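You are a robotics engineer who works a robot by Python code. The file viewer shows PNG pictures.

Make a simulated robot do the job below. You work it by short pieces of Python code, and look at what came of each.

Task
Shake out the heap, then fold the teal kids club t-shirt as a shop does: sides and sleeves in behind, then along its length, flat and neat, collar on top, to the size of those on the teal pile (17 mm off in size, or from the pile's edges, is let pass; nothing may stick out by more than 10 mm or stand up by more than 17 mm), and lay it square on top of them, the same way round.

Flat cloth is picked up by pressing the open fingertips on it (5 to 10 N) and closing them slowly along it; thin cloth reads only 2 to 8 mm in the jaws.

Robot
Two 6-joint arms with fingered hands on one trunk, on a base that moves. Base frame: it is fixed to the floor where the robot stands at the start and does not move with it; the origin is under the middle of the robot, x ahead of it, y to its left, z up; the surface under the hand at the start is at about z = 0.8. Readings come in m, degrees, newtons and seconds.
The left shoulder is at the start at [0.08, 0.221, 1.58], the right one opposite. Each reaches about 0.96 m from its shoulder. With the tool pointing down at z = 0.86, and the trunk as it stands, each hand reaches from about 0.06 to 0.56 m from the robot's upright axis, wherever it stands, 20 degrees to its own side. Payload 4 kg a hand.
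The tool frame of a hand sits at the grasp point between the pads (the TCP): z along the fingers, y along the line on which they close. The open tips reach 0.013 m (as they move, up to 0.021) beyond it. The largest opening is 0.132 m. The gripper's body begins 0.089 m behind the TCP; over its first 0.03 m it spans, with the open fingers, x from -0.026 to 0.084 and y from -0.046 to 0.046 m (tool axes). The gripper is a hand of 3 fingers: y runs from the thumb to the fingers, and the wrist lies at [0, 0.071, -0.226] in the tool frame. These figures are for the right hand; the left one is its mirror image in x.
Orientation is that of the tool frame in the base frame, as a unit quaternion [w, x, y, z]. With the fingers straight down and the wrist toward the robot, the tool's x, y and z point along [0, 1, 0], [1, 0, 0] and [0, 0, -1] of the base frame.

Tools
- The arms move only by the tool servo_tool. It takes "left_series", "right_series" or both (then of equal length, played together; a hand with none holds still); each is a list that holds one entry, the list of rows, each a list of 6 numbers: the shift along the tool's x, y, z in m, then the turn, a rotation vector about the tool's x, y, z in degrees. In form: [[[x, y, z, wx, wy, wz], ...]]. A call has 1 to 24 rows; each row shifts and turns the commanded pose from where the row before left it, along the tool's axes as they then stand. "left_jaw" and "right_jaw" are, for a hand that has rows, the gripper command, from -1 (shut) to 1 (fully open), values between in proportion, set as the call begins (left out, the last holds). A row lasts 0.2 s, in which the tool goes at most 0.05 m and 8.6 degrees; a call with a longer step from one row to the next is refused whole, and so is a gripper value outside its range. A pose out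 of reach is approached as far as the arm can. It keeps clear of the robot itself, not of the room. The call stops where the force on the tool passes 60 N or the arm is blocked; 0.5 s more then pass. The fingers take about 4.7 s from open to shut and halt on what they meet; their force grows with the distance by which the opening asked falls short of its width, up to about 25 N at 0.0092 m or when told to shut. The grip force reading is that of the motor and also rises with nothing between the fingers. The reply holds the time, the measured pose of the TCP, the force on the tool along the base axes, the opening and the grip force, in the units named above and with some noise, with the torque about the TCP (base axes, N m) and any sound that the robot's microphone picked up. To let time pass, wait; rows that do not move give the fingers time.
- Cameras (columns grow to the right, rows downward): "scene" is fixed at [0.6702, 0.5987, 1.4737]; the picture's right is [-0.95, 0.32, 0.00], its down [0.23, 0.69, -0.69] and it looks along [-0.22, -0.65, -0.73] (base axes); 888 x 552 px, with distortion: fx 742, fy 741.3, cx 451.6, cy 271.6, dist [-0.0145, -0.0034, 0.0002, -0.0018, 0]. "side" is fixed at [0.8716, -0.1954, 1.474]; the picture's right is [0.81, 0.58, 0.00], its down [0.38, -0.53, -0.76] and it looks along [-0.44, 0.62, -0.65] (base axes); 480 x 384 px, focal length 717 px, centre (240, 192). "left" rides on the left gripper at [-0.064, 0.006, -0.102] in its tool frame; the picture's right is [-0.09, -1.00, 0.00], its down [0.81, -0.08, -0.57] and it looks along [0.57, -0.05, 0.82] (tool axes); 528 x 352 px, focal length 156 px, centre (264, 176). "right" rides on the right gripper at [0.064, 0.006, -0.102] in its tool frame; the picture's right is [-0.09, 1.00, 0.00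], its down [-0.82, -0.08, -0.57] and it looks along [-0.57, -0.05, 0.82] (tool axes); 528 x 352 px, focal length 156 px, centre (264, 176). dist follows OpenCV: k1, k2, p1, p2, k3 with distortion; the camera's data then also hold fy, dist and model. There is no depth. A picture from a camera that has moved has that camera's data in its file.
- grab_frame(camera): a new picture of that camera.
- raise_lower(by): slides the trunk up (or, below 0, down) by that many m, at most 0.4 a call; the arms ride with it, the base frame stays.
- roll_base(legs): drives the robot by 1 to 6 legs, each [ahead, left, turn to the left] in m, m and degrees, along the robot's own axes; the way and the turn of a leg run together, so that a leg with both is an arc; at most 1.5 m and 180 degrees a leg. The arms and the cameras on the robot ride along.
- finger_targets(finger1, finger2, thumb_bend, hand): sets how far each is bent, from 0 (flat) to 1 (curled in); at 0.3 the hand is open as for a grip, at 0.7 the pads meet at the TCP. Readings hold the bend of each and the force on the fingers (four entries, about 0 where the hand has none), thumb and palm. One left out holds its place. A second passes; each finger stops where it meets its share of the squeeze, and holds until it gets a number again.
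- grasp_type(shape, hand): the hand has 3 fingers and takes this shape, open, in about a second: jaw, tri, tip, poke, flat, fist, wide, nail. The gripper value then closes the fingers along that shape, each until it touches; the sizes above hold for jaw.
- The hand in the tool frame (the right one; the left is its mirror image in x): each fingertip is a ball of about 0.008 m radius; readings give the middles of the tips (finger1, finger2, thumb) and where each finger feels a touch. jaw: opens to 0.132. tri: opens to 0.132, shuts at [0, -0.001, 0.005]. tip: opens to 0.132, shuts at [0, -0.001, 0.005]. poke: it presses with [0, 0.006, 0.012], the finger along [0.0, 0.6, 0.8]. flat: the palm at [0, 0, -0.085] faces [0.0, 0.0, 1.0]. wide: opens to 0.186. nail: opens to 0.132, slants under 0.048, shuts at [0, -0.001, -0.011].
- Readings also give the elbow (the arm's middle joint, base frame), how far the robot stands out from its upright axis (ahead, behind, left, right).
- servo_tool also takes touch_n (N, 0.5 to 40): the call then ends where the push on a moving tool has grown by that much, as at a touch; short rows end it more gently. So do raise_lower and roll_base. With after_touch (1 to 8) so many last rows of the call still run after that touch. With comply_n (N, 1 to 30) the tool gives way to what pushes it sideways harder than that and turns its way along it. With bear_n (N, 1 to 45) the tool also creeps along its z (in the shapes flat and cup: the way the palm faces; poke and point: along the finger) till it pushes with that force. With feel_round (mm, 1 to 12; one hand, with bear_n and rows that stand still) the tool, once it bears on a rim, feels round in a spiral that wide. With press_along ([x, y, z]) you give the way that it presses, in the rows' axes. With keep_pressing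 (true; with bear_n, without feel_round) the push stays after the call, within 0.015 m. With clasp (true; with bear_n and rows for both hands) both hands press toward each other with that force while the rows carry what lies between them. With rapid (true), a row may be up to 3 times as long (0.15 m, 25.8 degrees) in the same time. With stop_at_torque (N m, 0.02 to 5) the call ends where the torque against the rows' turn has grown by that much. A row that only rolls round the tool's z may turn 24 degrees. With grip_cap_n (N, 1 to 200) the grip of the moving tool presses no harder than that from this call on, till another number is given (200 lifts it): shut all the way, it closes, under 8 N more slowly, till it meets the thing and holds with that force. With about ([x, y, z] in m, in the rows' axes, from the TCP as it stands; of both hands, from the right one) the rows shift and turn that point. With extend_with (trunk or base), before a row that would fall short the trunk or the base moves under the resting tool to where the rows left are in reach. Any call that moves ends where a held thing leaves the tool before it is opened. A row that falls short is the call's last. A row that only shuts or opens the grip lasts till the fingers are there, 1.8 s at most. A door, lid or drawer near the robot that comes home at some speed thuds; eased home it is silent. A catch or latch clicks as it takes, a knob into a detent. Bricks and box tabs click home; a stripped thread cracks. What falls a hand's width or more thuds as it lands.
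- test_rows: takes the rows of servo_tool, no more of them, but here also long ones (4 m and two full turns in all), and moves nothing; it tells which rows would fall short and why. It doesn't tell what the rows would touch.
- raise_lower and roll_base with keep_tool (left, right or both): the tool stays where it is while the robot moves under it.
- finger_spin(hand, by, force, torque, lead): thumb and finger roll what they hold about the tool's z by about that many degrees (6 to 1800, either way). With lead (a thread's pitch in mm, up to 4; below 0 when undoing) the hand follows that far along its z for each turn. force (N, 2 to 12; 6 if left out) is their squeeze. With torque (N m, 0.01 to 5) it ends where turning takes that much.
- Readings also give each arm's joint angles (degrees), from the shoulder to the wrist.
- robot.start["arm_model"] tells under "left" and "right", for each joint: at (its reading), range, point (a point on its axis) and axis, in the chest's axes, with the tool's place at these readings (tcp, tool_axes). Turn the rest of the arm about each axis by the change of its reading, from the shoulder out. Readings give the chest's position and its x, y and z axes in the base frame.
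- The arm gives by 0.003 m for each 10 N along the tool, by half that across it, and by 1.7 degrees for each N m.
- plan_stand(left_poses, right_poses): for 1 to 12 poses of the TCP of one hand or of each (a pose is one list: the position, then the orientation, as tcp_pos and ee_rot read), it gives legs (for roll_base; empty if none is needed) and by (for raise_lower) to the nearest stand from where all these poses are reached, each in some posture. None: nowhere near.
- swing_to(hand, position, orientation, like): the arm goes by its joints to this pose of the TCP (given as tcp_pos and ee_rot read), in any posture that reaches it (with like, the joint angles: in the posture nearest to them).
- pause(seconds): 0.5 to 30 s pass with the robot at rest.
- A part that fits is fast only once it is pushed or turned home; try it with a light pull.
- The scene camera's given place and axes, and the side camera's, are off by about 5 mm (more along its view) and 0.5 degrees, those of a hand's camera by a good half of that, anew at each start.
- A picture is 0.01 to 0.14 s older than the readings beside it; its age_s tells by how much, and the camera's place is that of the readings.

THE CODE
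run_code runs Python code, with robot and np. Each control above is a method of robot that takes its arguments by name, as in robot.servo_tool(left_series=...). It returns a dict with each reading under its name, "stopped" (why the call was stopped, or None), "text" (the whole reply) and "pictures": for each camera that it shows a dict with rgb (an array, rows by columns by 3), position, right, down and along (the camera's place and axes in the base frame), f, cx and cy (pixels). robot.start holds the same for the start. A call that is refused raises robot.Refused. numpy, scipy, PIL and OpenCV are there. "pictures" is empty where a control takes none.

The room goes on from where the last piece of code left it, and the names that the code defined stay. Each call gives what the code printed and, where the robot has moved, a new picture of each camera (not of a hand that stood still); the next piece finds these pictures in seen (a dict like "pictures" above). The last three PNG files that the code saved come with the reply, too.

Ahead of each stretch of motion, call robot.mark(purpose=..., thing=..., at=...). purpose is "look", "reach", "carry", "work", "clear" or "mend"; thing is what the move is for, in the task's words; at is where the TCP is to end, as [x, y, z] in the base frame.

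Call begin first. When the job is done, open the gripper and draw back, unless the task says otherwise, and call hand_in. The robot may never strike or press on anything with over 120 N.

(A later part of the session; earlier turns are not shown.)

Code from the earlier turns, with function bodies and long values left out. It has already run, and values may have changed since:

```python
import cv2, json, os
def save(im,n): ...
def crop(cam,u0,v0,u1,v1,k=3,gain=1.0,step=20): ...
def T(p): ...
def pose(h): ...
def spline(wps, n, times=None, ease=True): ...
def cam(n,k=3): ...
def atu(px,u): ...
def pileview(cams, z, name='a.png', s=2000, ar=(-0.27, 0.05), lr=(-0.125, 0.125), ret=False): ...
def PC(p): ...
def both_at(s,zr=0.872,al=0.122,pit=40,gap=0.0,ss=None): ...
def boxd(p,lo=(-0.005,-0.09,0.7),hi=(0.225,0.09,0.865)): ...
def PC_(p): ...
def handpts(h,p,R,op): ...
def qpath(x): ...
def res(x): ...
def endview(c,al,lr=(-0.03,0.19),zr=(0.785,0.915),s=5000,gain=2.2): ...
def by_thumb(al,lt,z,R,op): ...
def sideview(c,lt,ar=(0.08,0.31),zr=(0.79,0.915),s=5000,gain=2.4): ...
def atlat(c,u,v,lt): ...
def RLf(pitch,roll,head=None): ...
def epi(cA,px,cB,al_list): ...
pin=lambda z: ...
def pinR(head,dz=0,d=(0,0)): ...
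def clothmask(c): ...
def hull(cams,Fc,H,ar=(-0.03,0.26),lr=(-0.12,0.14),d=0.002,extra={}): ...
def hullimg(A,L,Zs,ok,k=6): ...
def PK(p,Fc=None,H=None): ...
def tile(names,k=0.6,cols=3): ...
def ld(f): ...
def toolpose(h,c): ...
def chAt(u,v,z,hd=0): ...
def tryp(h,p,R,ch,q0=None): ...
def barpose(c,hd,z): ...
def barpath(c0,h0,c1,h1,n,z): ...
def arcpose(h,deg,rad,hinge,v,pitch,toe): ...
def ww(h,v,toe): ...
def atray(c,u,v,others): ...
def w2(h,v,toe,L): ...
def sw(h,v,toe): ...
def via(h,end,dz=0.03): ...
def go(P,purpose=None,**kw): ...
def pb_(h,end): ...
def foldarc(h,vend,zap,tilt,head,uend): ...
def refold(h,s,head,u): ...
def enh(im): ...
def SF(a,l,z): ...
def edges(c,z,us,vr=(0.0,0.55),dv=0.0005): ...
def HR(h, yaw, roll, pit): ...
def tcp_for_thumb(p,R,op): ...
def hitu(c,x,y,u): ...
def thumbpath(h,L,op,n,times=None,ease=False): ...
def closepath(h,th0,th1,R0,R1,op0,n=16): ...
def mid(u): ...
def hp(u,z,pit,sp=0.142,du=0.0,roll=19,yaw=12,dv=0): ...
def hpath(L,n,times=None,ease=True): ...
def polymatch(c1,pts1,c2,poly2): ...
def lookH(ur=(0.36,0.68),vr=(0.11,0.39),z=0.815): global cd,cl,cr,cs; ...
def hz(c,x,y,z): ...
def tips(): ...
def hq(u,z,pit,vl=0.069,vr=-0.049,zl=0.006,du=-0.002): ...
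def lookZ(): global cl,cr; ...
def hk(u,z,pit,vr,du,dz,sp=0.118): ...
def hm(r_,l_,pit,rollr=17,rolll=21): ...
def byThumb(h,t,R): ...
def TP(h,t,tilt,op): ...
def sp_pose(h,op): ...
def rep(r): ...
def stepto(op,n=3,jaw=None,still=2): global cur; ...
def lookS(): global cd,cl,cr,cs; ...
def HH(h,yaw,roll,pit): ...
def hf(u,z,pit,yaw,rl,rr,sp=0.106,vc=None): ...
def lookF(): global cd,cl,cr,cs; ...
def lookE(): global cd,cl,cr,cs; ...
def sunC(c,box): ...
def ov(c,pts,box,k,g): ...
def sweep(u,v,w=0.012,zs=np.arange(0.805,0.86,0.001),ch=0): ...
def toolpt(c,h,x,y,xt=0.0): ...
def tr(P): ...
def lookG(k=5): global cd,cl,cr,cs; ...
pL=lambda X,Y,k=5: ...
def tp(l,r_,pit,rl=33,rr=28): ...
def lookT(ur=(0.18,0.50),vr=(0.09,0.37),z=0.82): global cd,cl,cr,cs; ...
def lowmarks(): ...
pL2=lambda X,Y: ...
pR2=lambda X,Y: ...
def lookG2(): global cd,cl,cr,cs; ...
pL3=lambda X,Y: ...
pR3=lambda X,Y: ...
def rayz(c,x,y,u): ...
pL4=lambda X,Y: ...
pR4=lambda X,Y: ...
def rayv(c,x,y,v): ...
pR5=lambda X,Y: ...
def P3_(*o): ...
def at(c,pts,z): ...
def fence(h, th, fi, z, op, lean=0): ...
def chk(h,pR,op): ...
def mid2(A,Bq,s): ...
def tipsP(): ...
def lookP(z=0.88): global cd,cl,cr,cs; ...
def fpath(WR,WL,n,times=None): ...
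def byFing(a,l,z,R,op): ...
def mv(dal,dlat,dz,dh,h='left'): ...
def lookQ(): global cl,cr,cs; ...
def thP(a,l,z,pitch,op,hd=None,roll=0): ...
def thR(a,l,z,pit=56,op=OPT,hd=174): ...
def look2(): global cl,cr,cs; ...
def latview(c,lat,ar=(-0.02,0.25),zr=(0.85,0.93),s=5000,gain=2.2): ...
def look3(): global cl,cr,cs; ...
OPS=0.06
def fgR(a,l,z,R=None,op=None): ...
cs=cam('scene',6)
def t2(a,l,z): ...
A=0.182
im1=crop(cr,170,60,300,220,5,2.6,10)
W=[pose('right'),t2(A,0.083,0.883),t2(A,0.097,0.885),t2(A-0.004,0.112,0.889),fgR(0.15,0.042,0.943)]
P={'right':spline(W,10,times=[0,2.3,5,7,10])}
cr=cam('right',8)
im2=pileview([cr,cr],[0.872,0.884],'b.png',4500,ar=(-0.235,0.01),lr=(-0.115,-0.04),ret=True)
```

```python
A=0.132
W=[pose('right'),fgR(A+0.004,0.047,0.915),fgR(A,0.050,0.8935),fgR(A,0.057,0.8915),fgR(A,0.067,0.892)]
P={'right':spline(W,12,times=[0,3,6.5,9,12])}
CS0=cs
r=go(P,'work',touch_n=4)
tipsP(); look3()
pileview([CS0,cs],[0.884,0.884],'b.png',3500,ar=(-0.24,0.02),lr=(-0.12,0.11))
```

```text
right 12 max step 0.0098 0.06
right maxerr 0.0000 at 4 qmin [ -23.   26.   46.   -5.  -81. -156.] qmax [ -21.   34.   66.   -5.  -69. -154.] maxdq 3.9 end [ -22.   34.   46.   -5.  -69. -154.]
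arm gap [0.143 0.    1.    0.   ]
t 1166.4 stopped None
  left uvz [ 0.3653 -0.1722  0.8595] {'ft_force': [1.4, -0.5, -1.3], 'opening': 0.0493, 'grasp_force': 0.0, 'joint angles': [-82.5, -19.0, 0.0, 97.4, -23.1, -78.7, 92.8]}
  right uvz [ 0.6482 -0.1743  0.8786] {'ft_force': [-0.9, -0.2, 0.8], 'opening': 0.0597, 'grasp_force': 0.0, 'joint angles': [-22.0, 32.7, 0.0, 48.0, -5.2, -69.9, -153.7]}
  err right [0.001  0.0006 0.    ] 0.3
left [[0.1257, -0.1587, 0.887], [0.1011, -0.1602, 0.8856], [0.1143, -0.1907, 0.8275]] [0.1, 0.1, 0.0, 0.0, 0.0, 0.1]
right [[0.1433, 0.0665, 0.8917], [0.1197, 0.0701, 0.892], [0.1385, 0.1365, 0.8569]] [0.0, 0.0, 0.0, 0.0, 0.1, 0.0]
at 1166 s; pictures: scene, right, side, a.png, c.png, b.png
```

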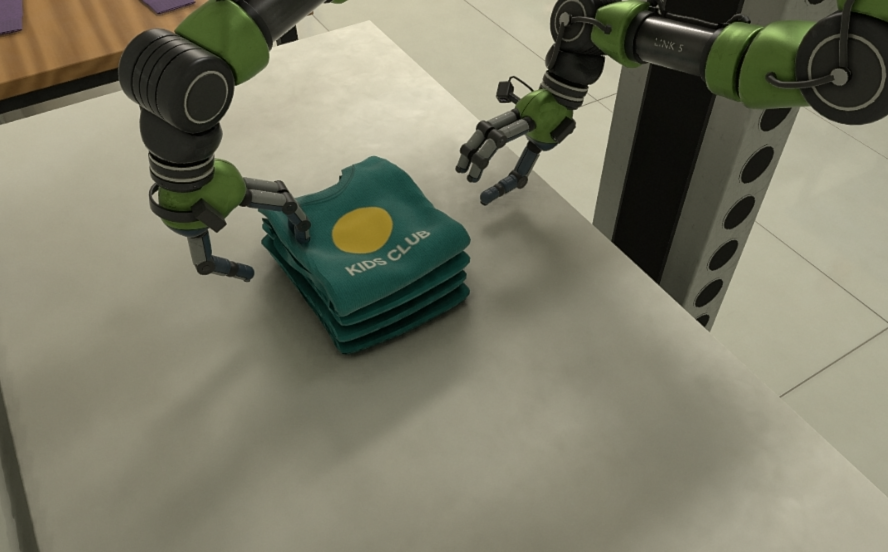

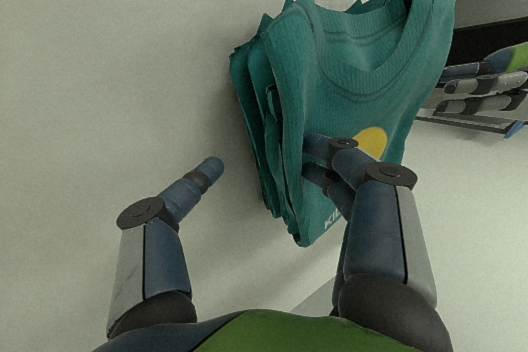

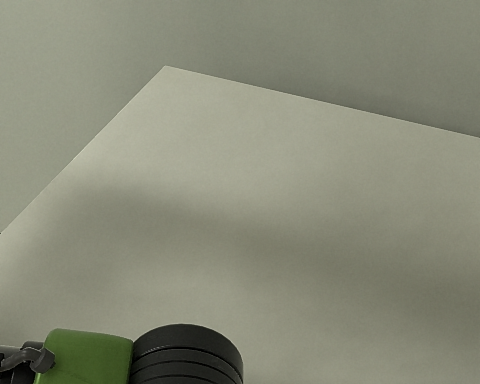

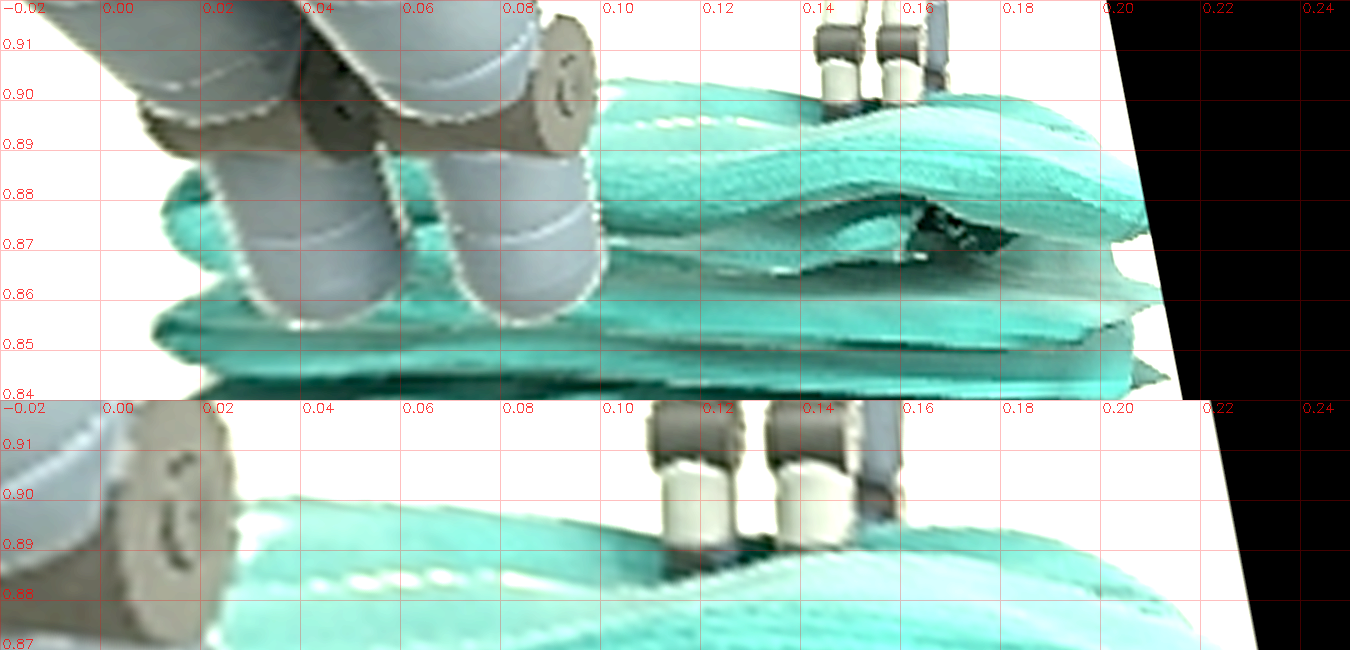

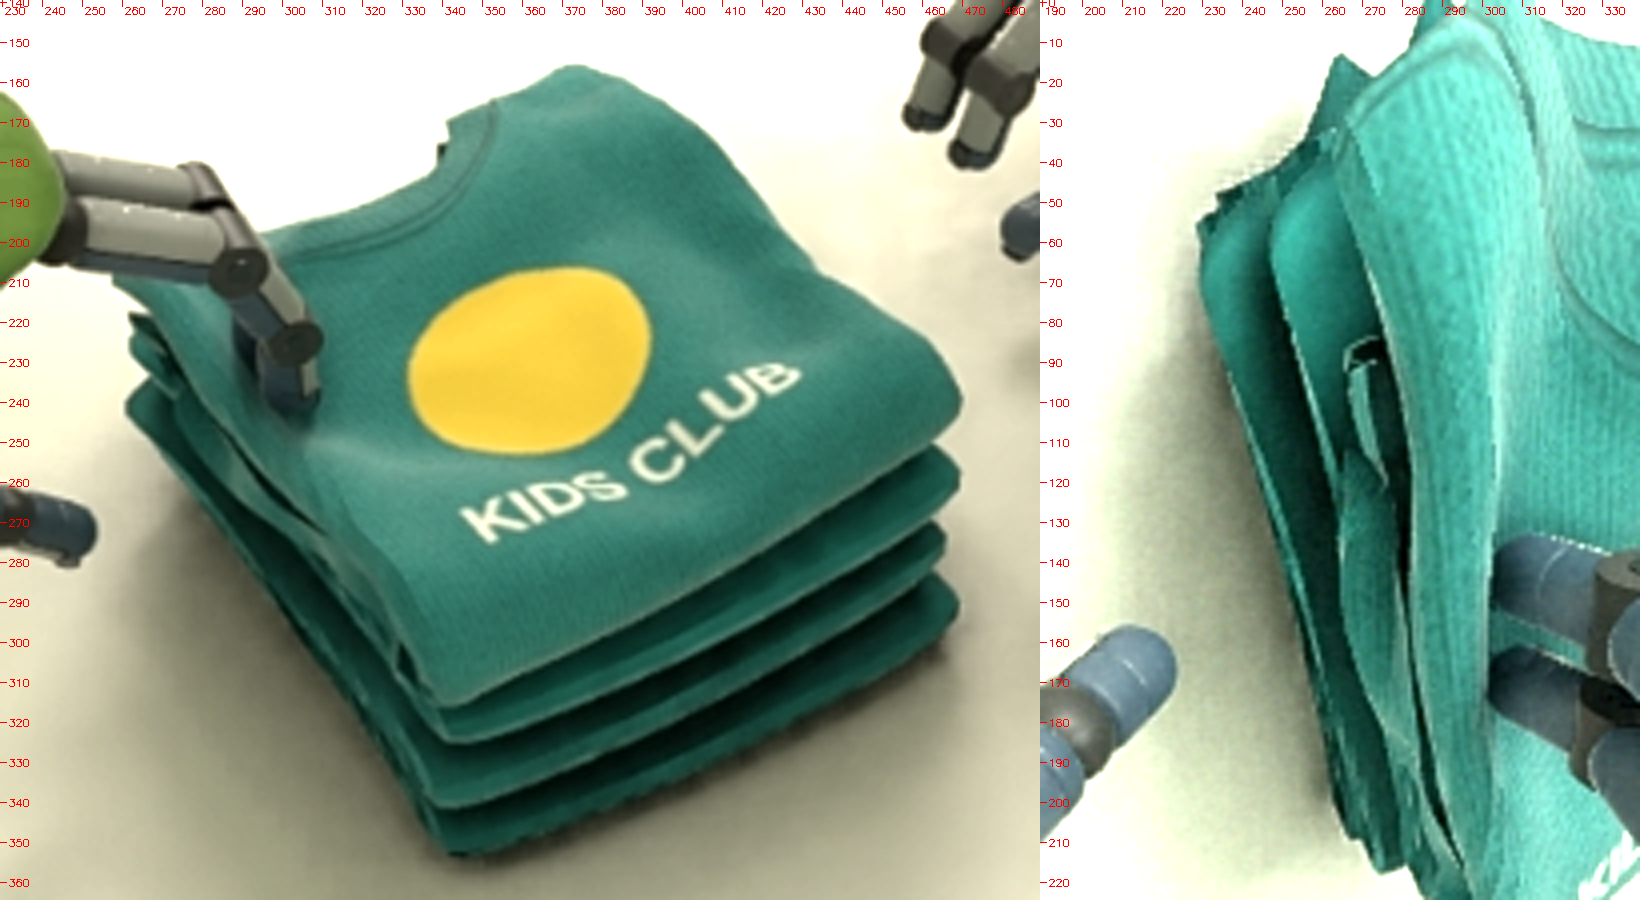

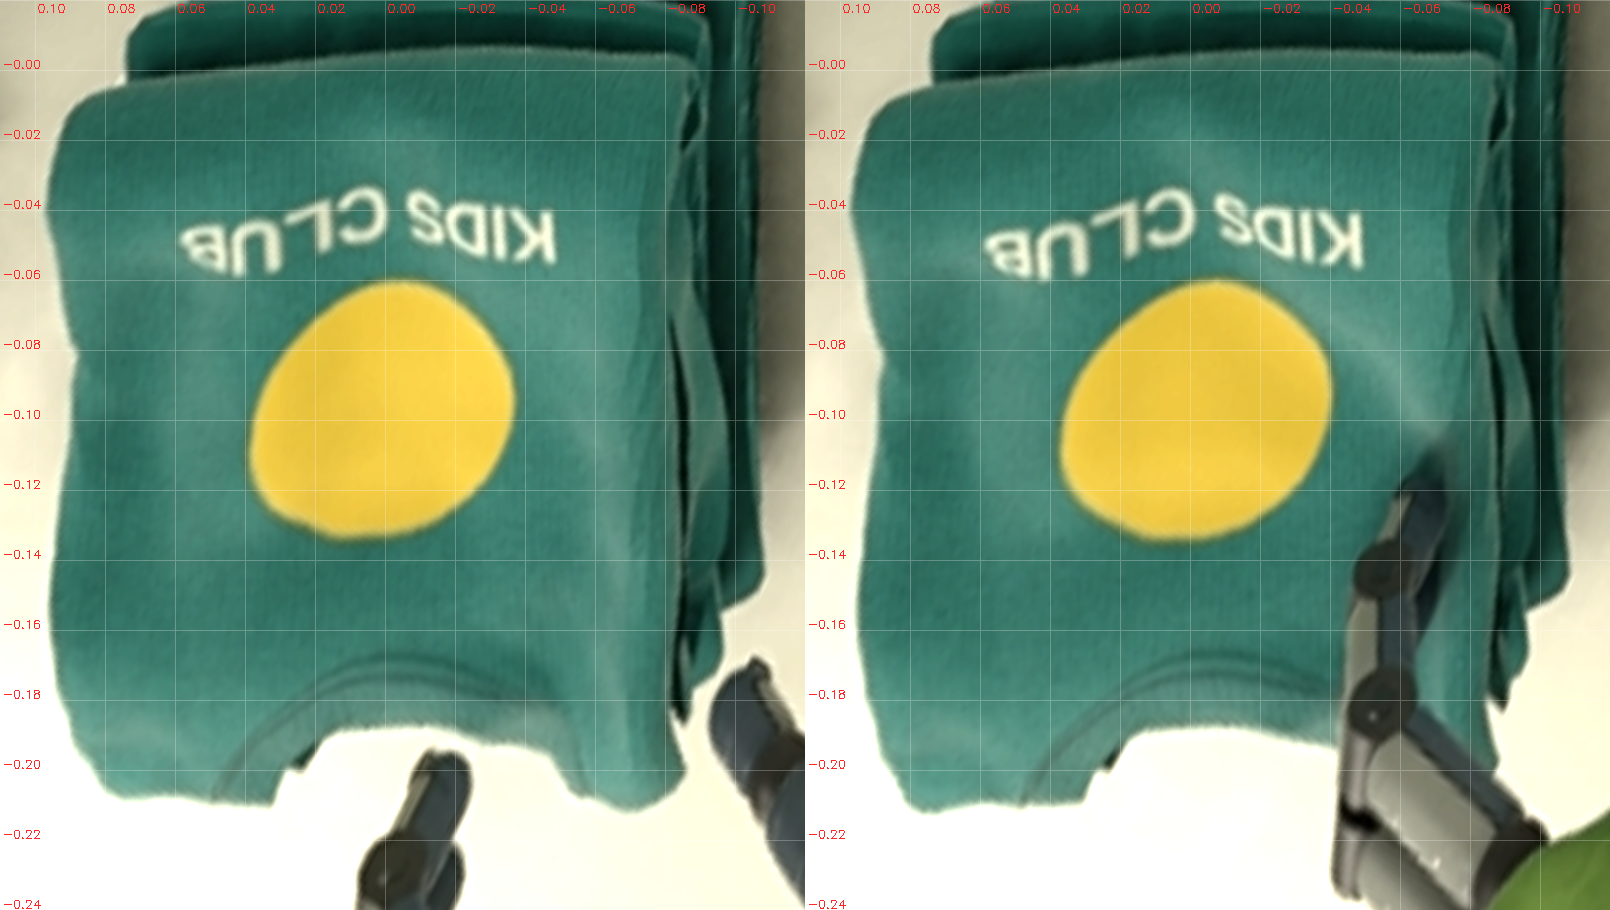

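```python
W=[pose('right'),fgR(A,0.067,0.8875),fgR(A,0.069,0.886),fgR(A,0.0745,0.886)]
P={'right':spline(W,7,times=[0,2.5,4,7])}
CS1=cs
r=go(P,'work',touch_n=3.5)
tipsP(); look3()
pileview([CS1,cs],[0.884,0.884],'b.png',3500,ar=(-0.24,0.02),lr=(-0.12,0.11))
```

```text
right 7 max step 0.0023 0.12
right maxerr 0.0000 at 0 qmin [ -22.   34.   41.   -5.  -69. -154.] qmax [ -22.   36.   45.   -5.  -66. -154.] maxdq 2.6 end [ -22.   36.   41.   -5.  -66. -154.]
arm gap [0.178 0.    1.    0.   ]
t 1168.5 stopped None
  left uvz [ 0.365  -0.1722  0.8595] {'ft_force': [1.4, -0.6, -1.1], 'opening': 0.0493, 'grasp_force': 0.0, 'joint angles': [-82.5, -19.0, 0.0, 97.4, -23.1, -78.7, 92.8]}
  right uvz [ 0.654  -0.1744  0.8723] {'ft_force': [-1.8, 0.1, 1.4], 'opening': 0.0598, 'grasp_force': 0.0, 'joint angles': [-21.9, 34.5, 0.0, 43.9, -5.6, -67.3, -154.0]}
  err right [-0.0007 -0.0001 -0.0003] 0.3
left [[0.1258, -0.1589, 0.887], [0.1012, -0.1605, 0.8856], [0.1143, -0.1909, 0.8275]] [0.1, 0.0, 0.0, 0.0, 0.1, 0.1]
right [[0.144, 0.0723, 0.8854], [0.1204, 0.0757, 0.8855], [0.1389, 0.1424, 0.8508]] [0.1, 0.0, 0.0, 0.1, 0.0, 0.0]
at 1169 s; pictures: scene, right, side, a.png, c.png, b.png
```

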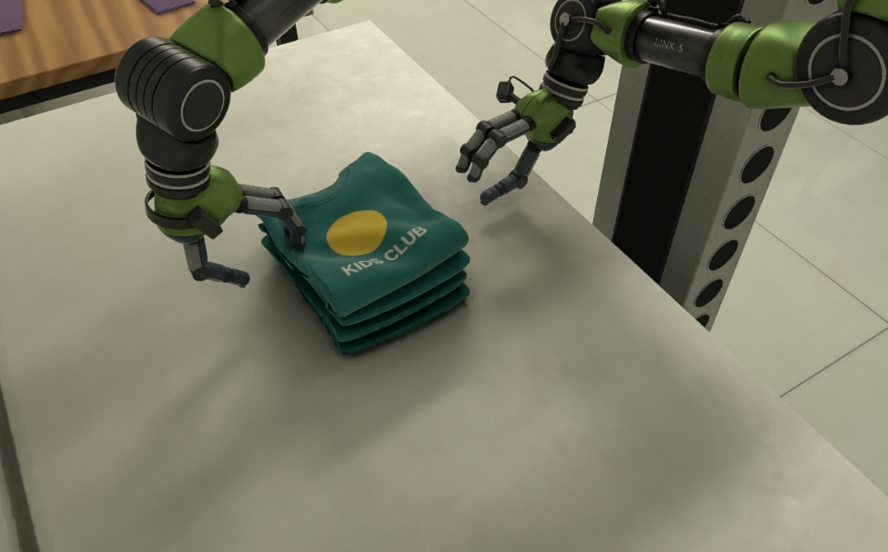

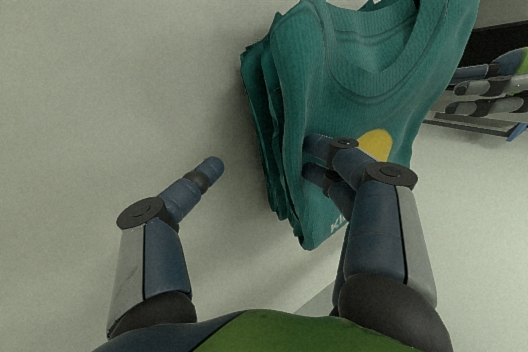

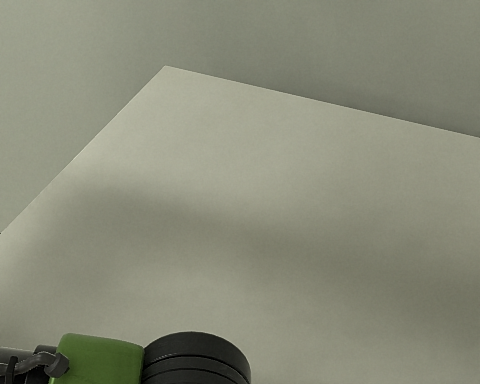

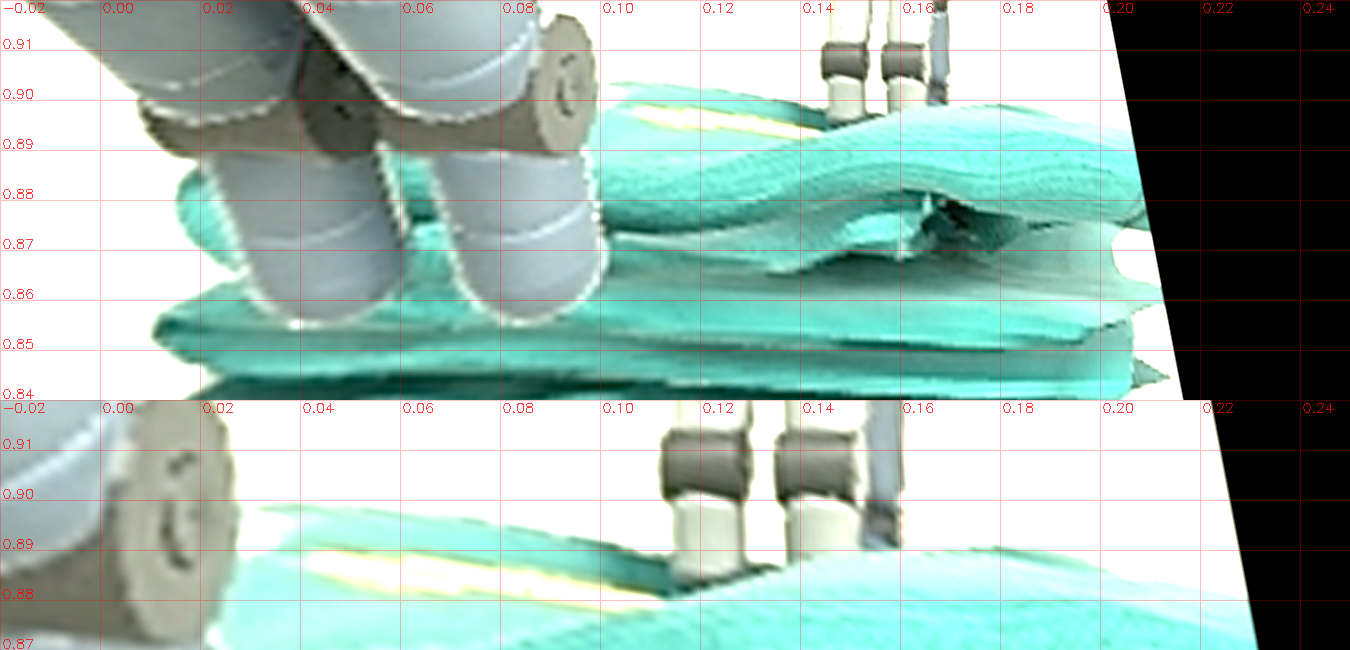

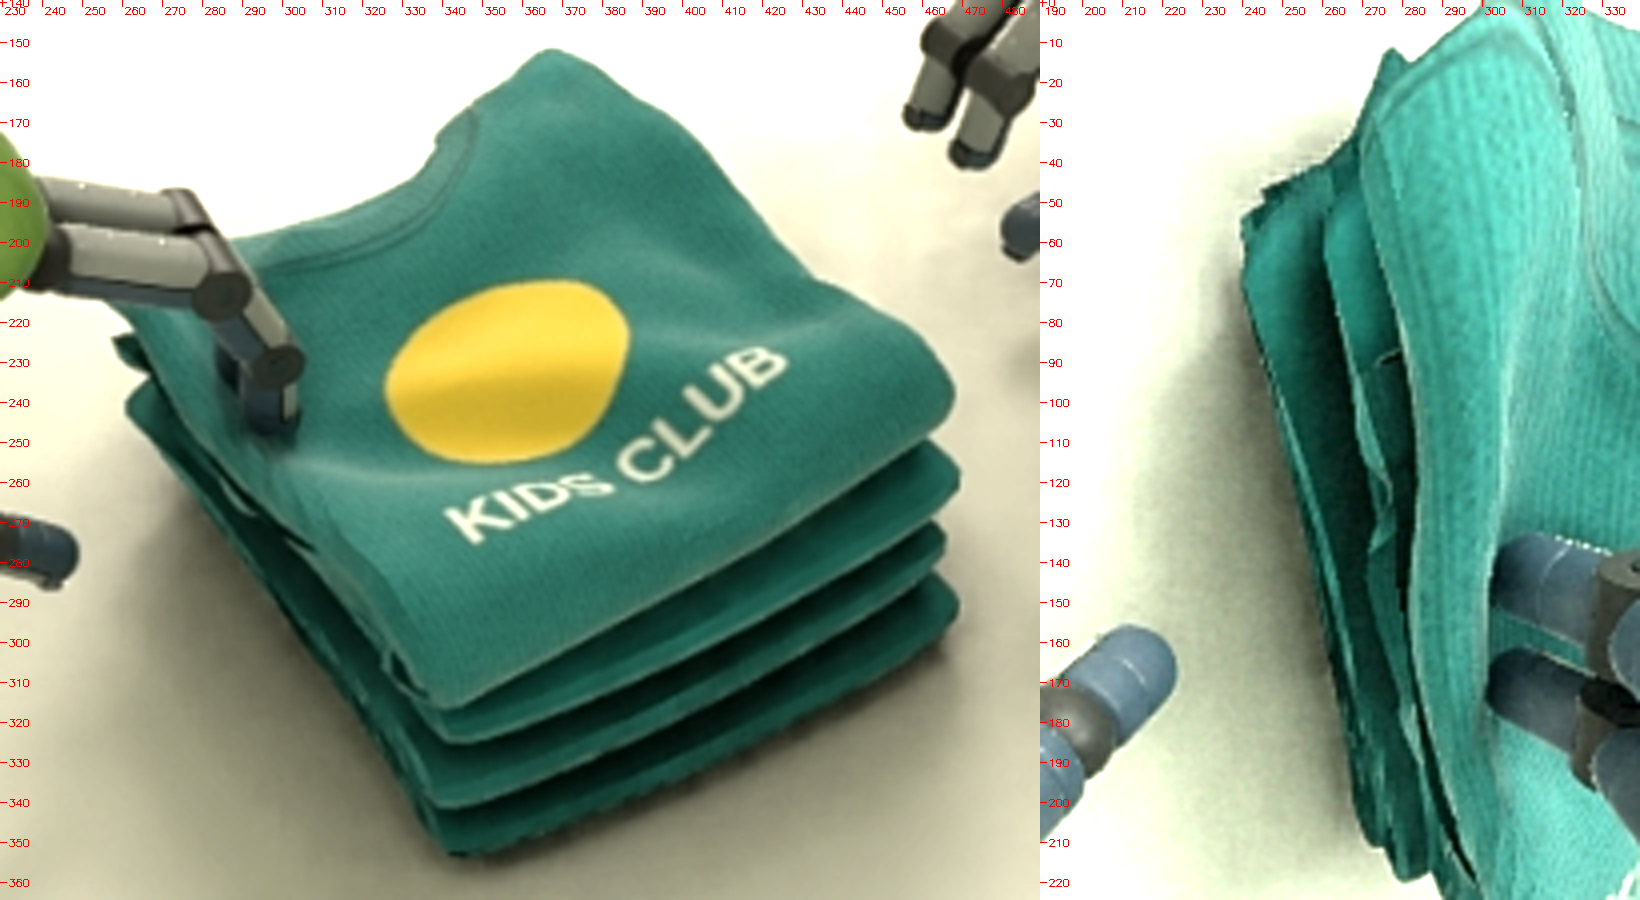

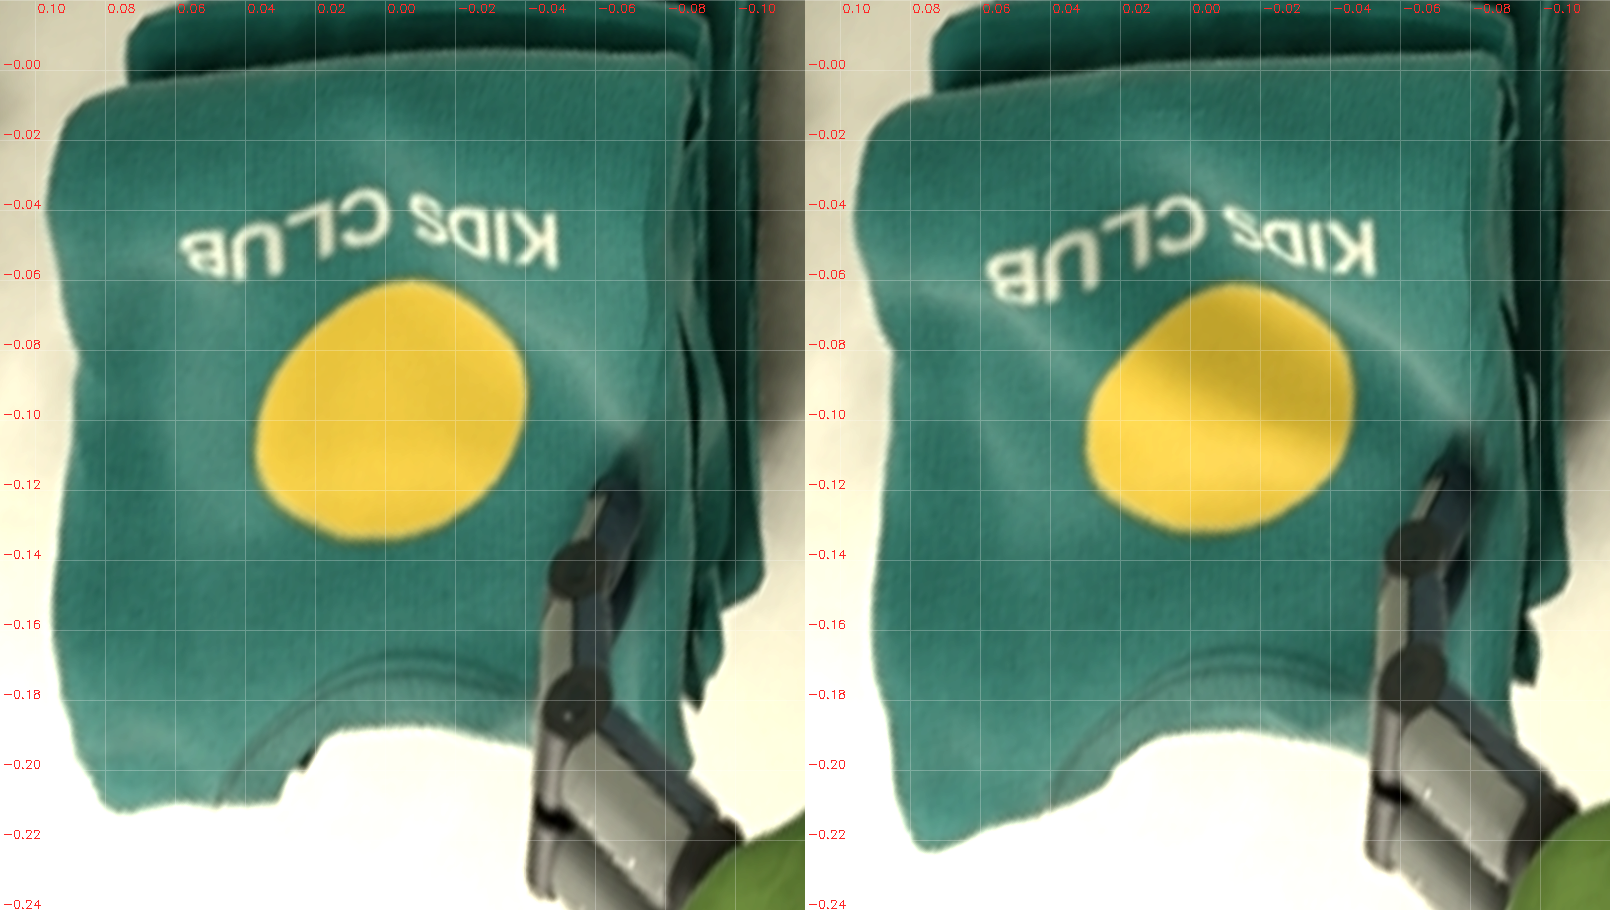

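```python
W=[pose('right'),fgR(A,0.0735,0.897),fgR(A,0.070,0.912),fgR(0.135,0.042,0.945)]
P={'right':spline(W,9,times=[0,3,5,9])}
r=go(P,'clear')
tipsP(); look3(); cr=cam('right',8)
print(PC(T(cr['position'])))
im2=pileview([cr,cr],[0.872,0.884],'b.png',4000,ar=(-0.24,0.02),lr=(-0.115,-0.04),ret=True)
im1=pileview([cs],[0.884],'b.png',4000,ar=(-0.24,0.02),lr=(-0.115,0.11),ret=True)
save(np.hstack([im1,im2]),'b.png')
```

```text
right 9 max step 0.0116 0.11
right maxerr 0.0000 at 4 qmin [ -22.   26.   41.   -6.  -83. -155.] qmax [ -22.   36.   67.   -5.  -66. -154.] maxdq 4.6 end [ -22.   26.   67.   -5.  -83. -155.]
arm gap [0.142 8.    1.    0.   ]
t 1170.8 stopped None
  left uvz [ 0.365  -0.1722  0.8595] {'ft_force': [1.4, -0.6, -1.3], 'opening': 0.0493, 'grasp_force': 0.1, 'joint angles': [-82.5, -19.0, 0.0, 97.4, -23.1, -78.7, 92.8]}
  right uvz [ 0.6221 -0.1793  0.9316] {'ft_force': [-0.3, 0.3, 0.2], 'opening': 0.0595, 'grasp_force': 0.1, 'joint angles': [-22.6, 25.7, 0.0, 68.4, -5.0, -83.3, -154.8]}
  err right [-0.0004  0.0002  0.    ] 0.2
left [[0.1258, -0.1589, 0.887], [0.1012, -0.1605, 0.8856], [0.1143, -0.1909, 0.8275]] [0.1, 0.1, 0.1, 0.0, 0.0, 0.0]
right [[0.1468, 0.0401, 0.9448], [0.1233, 0.0419, 0.9441], [0.1416, 0.1101, 0.9099]] [0.0, 0.1, 0.0, 0.1, 0.1, 0.0]
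[0.2019 0.1111 1.0247]
at 1171 s; pictures: scene, right, side, a.png, c.png, b.png
```

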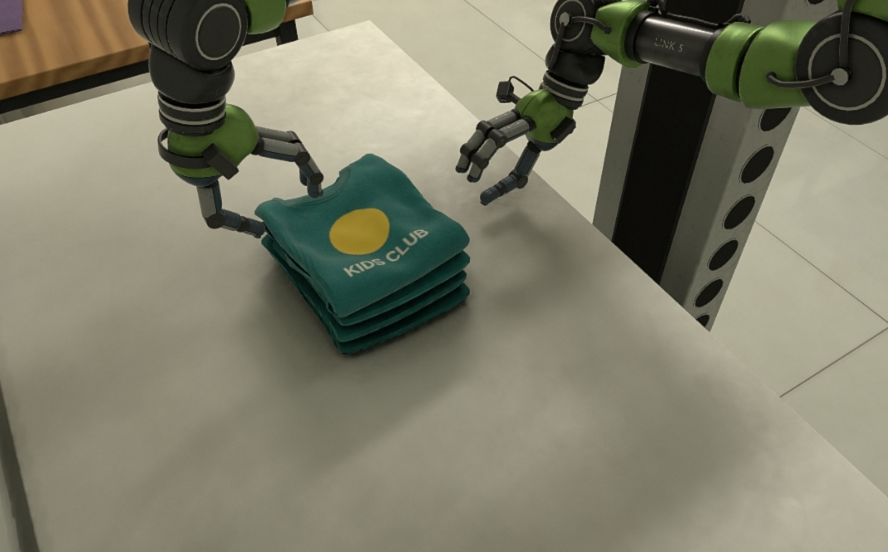

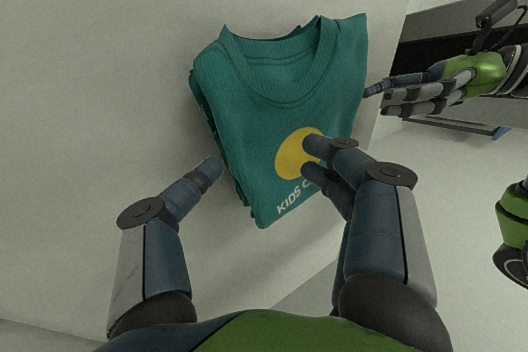

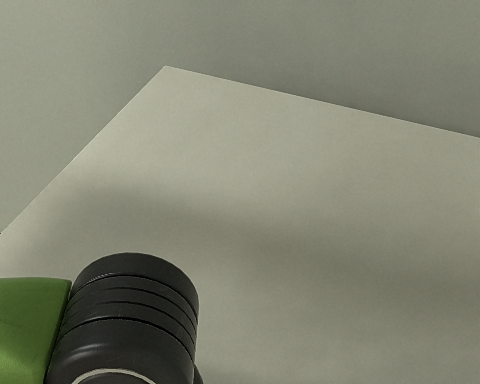

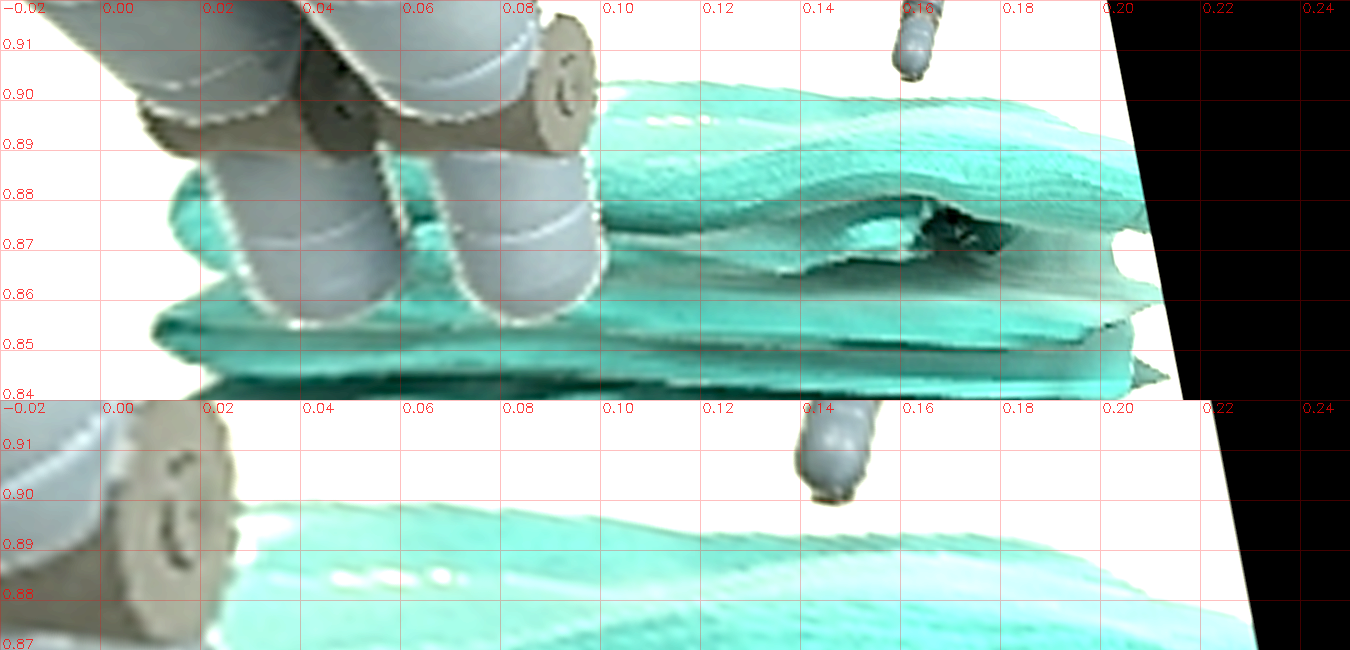

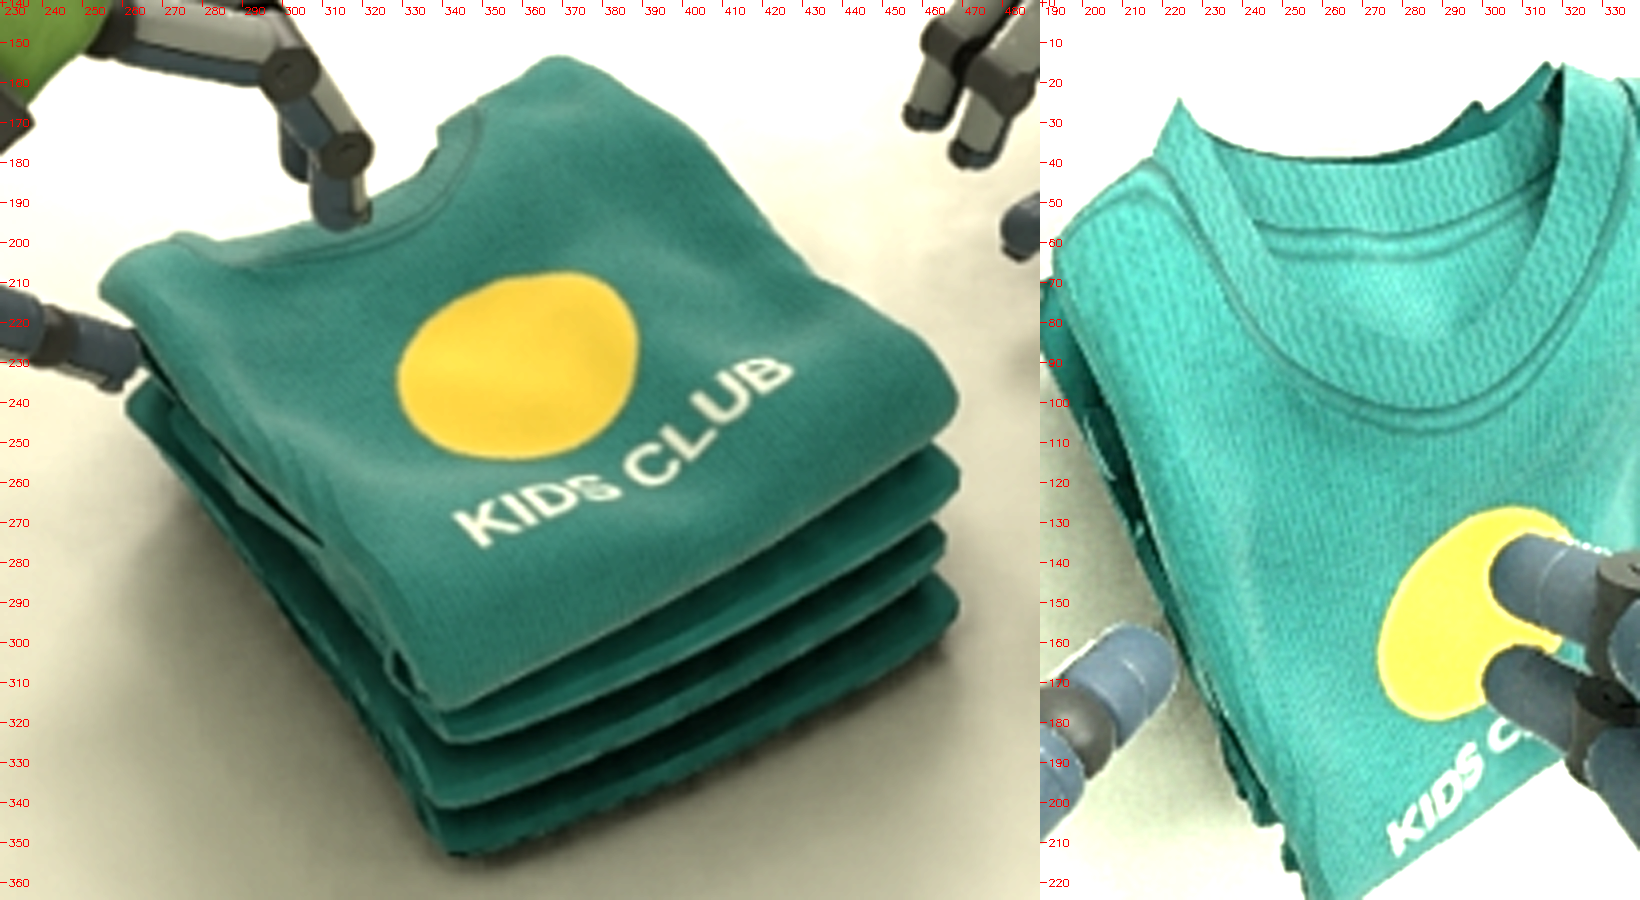

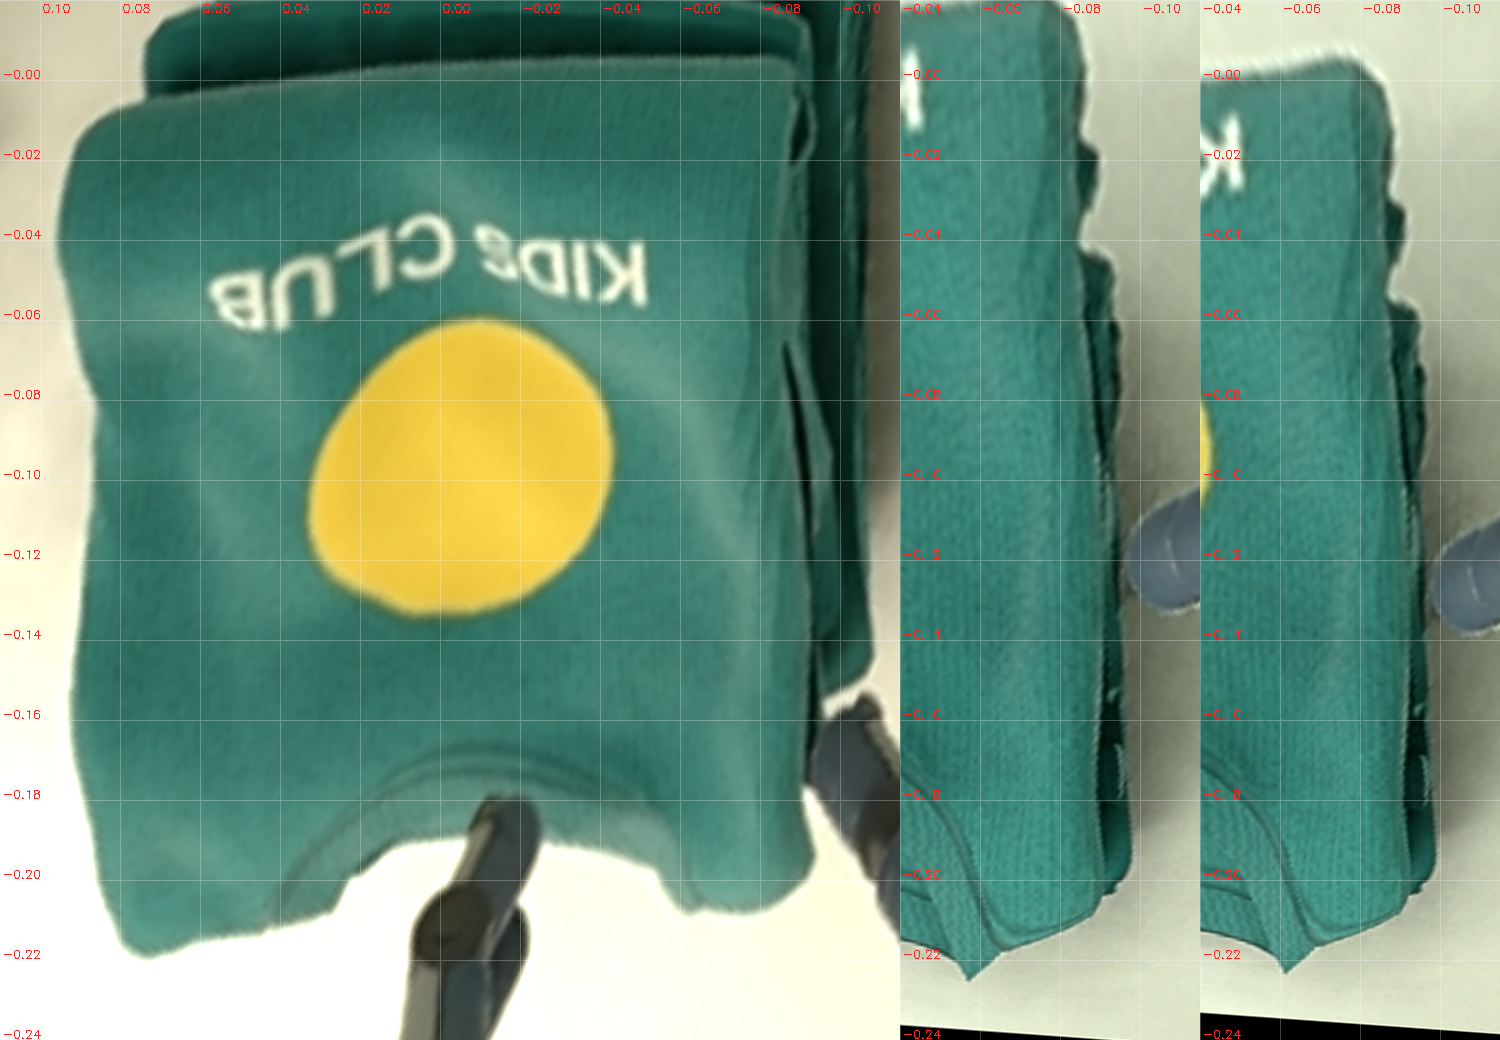

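```python
cs=cam('scene',6); cl=cam('left',5)
save(np.hstack([crop(cr,290,0,390,110,7,2.2,10),crop(cs,320,130,420,240,7,1.7,10)]),'a.png')
save(np.hstack([crop(cl,150,0,300,110,6,2.8,10),crop(cr,175,30,255,140,6,3,10)]),'c.png')
print('near shoulder',P3_((cs,369.5,153.5),(cr,367,13)))
print('near neck',P3_((cs,339.5,171),(cr,320.5,15.5)))
print('far neck',P3_((cs,275,198),(cr,224.5,24.5)))
```

```text
near shoulder (array([ 0.2141, -0.0761,  0.8884]), [1.2, 2.3])
near neck (array([ 0.22  , -0.0339,  0.874 ]), [0.5, 0.9])
far neck (array([0.2253, 0.0554, 0.8677]), [0.0, 0.1])
at 1171 s; pictures: a.png, c.png
```

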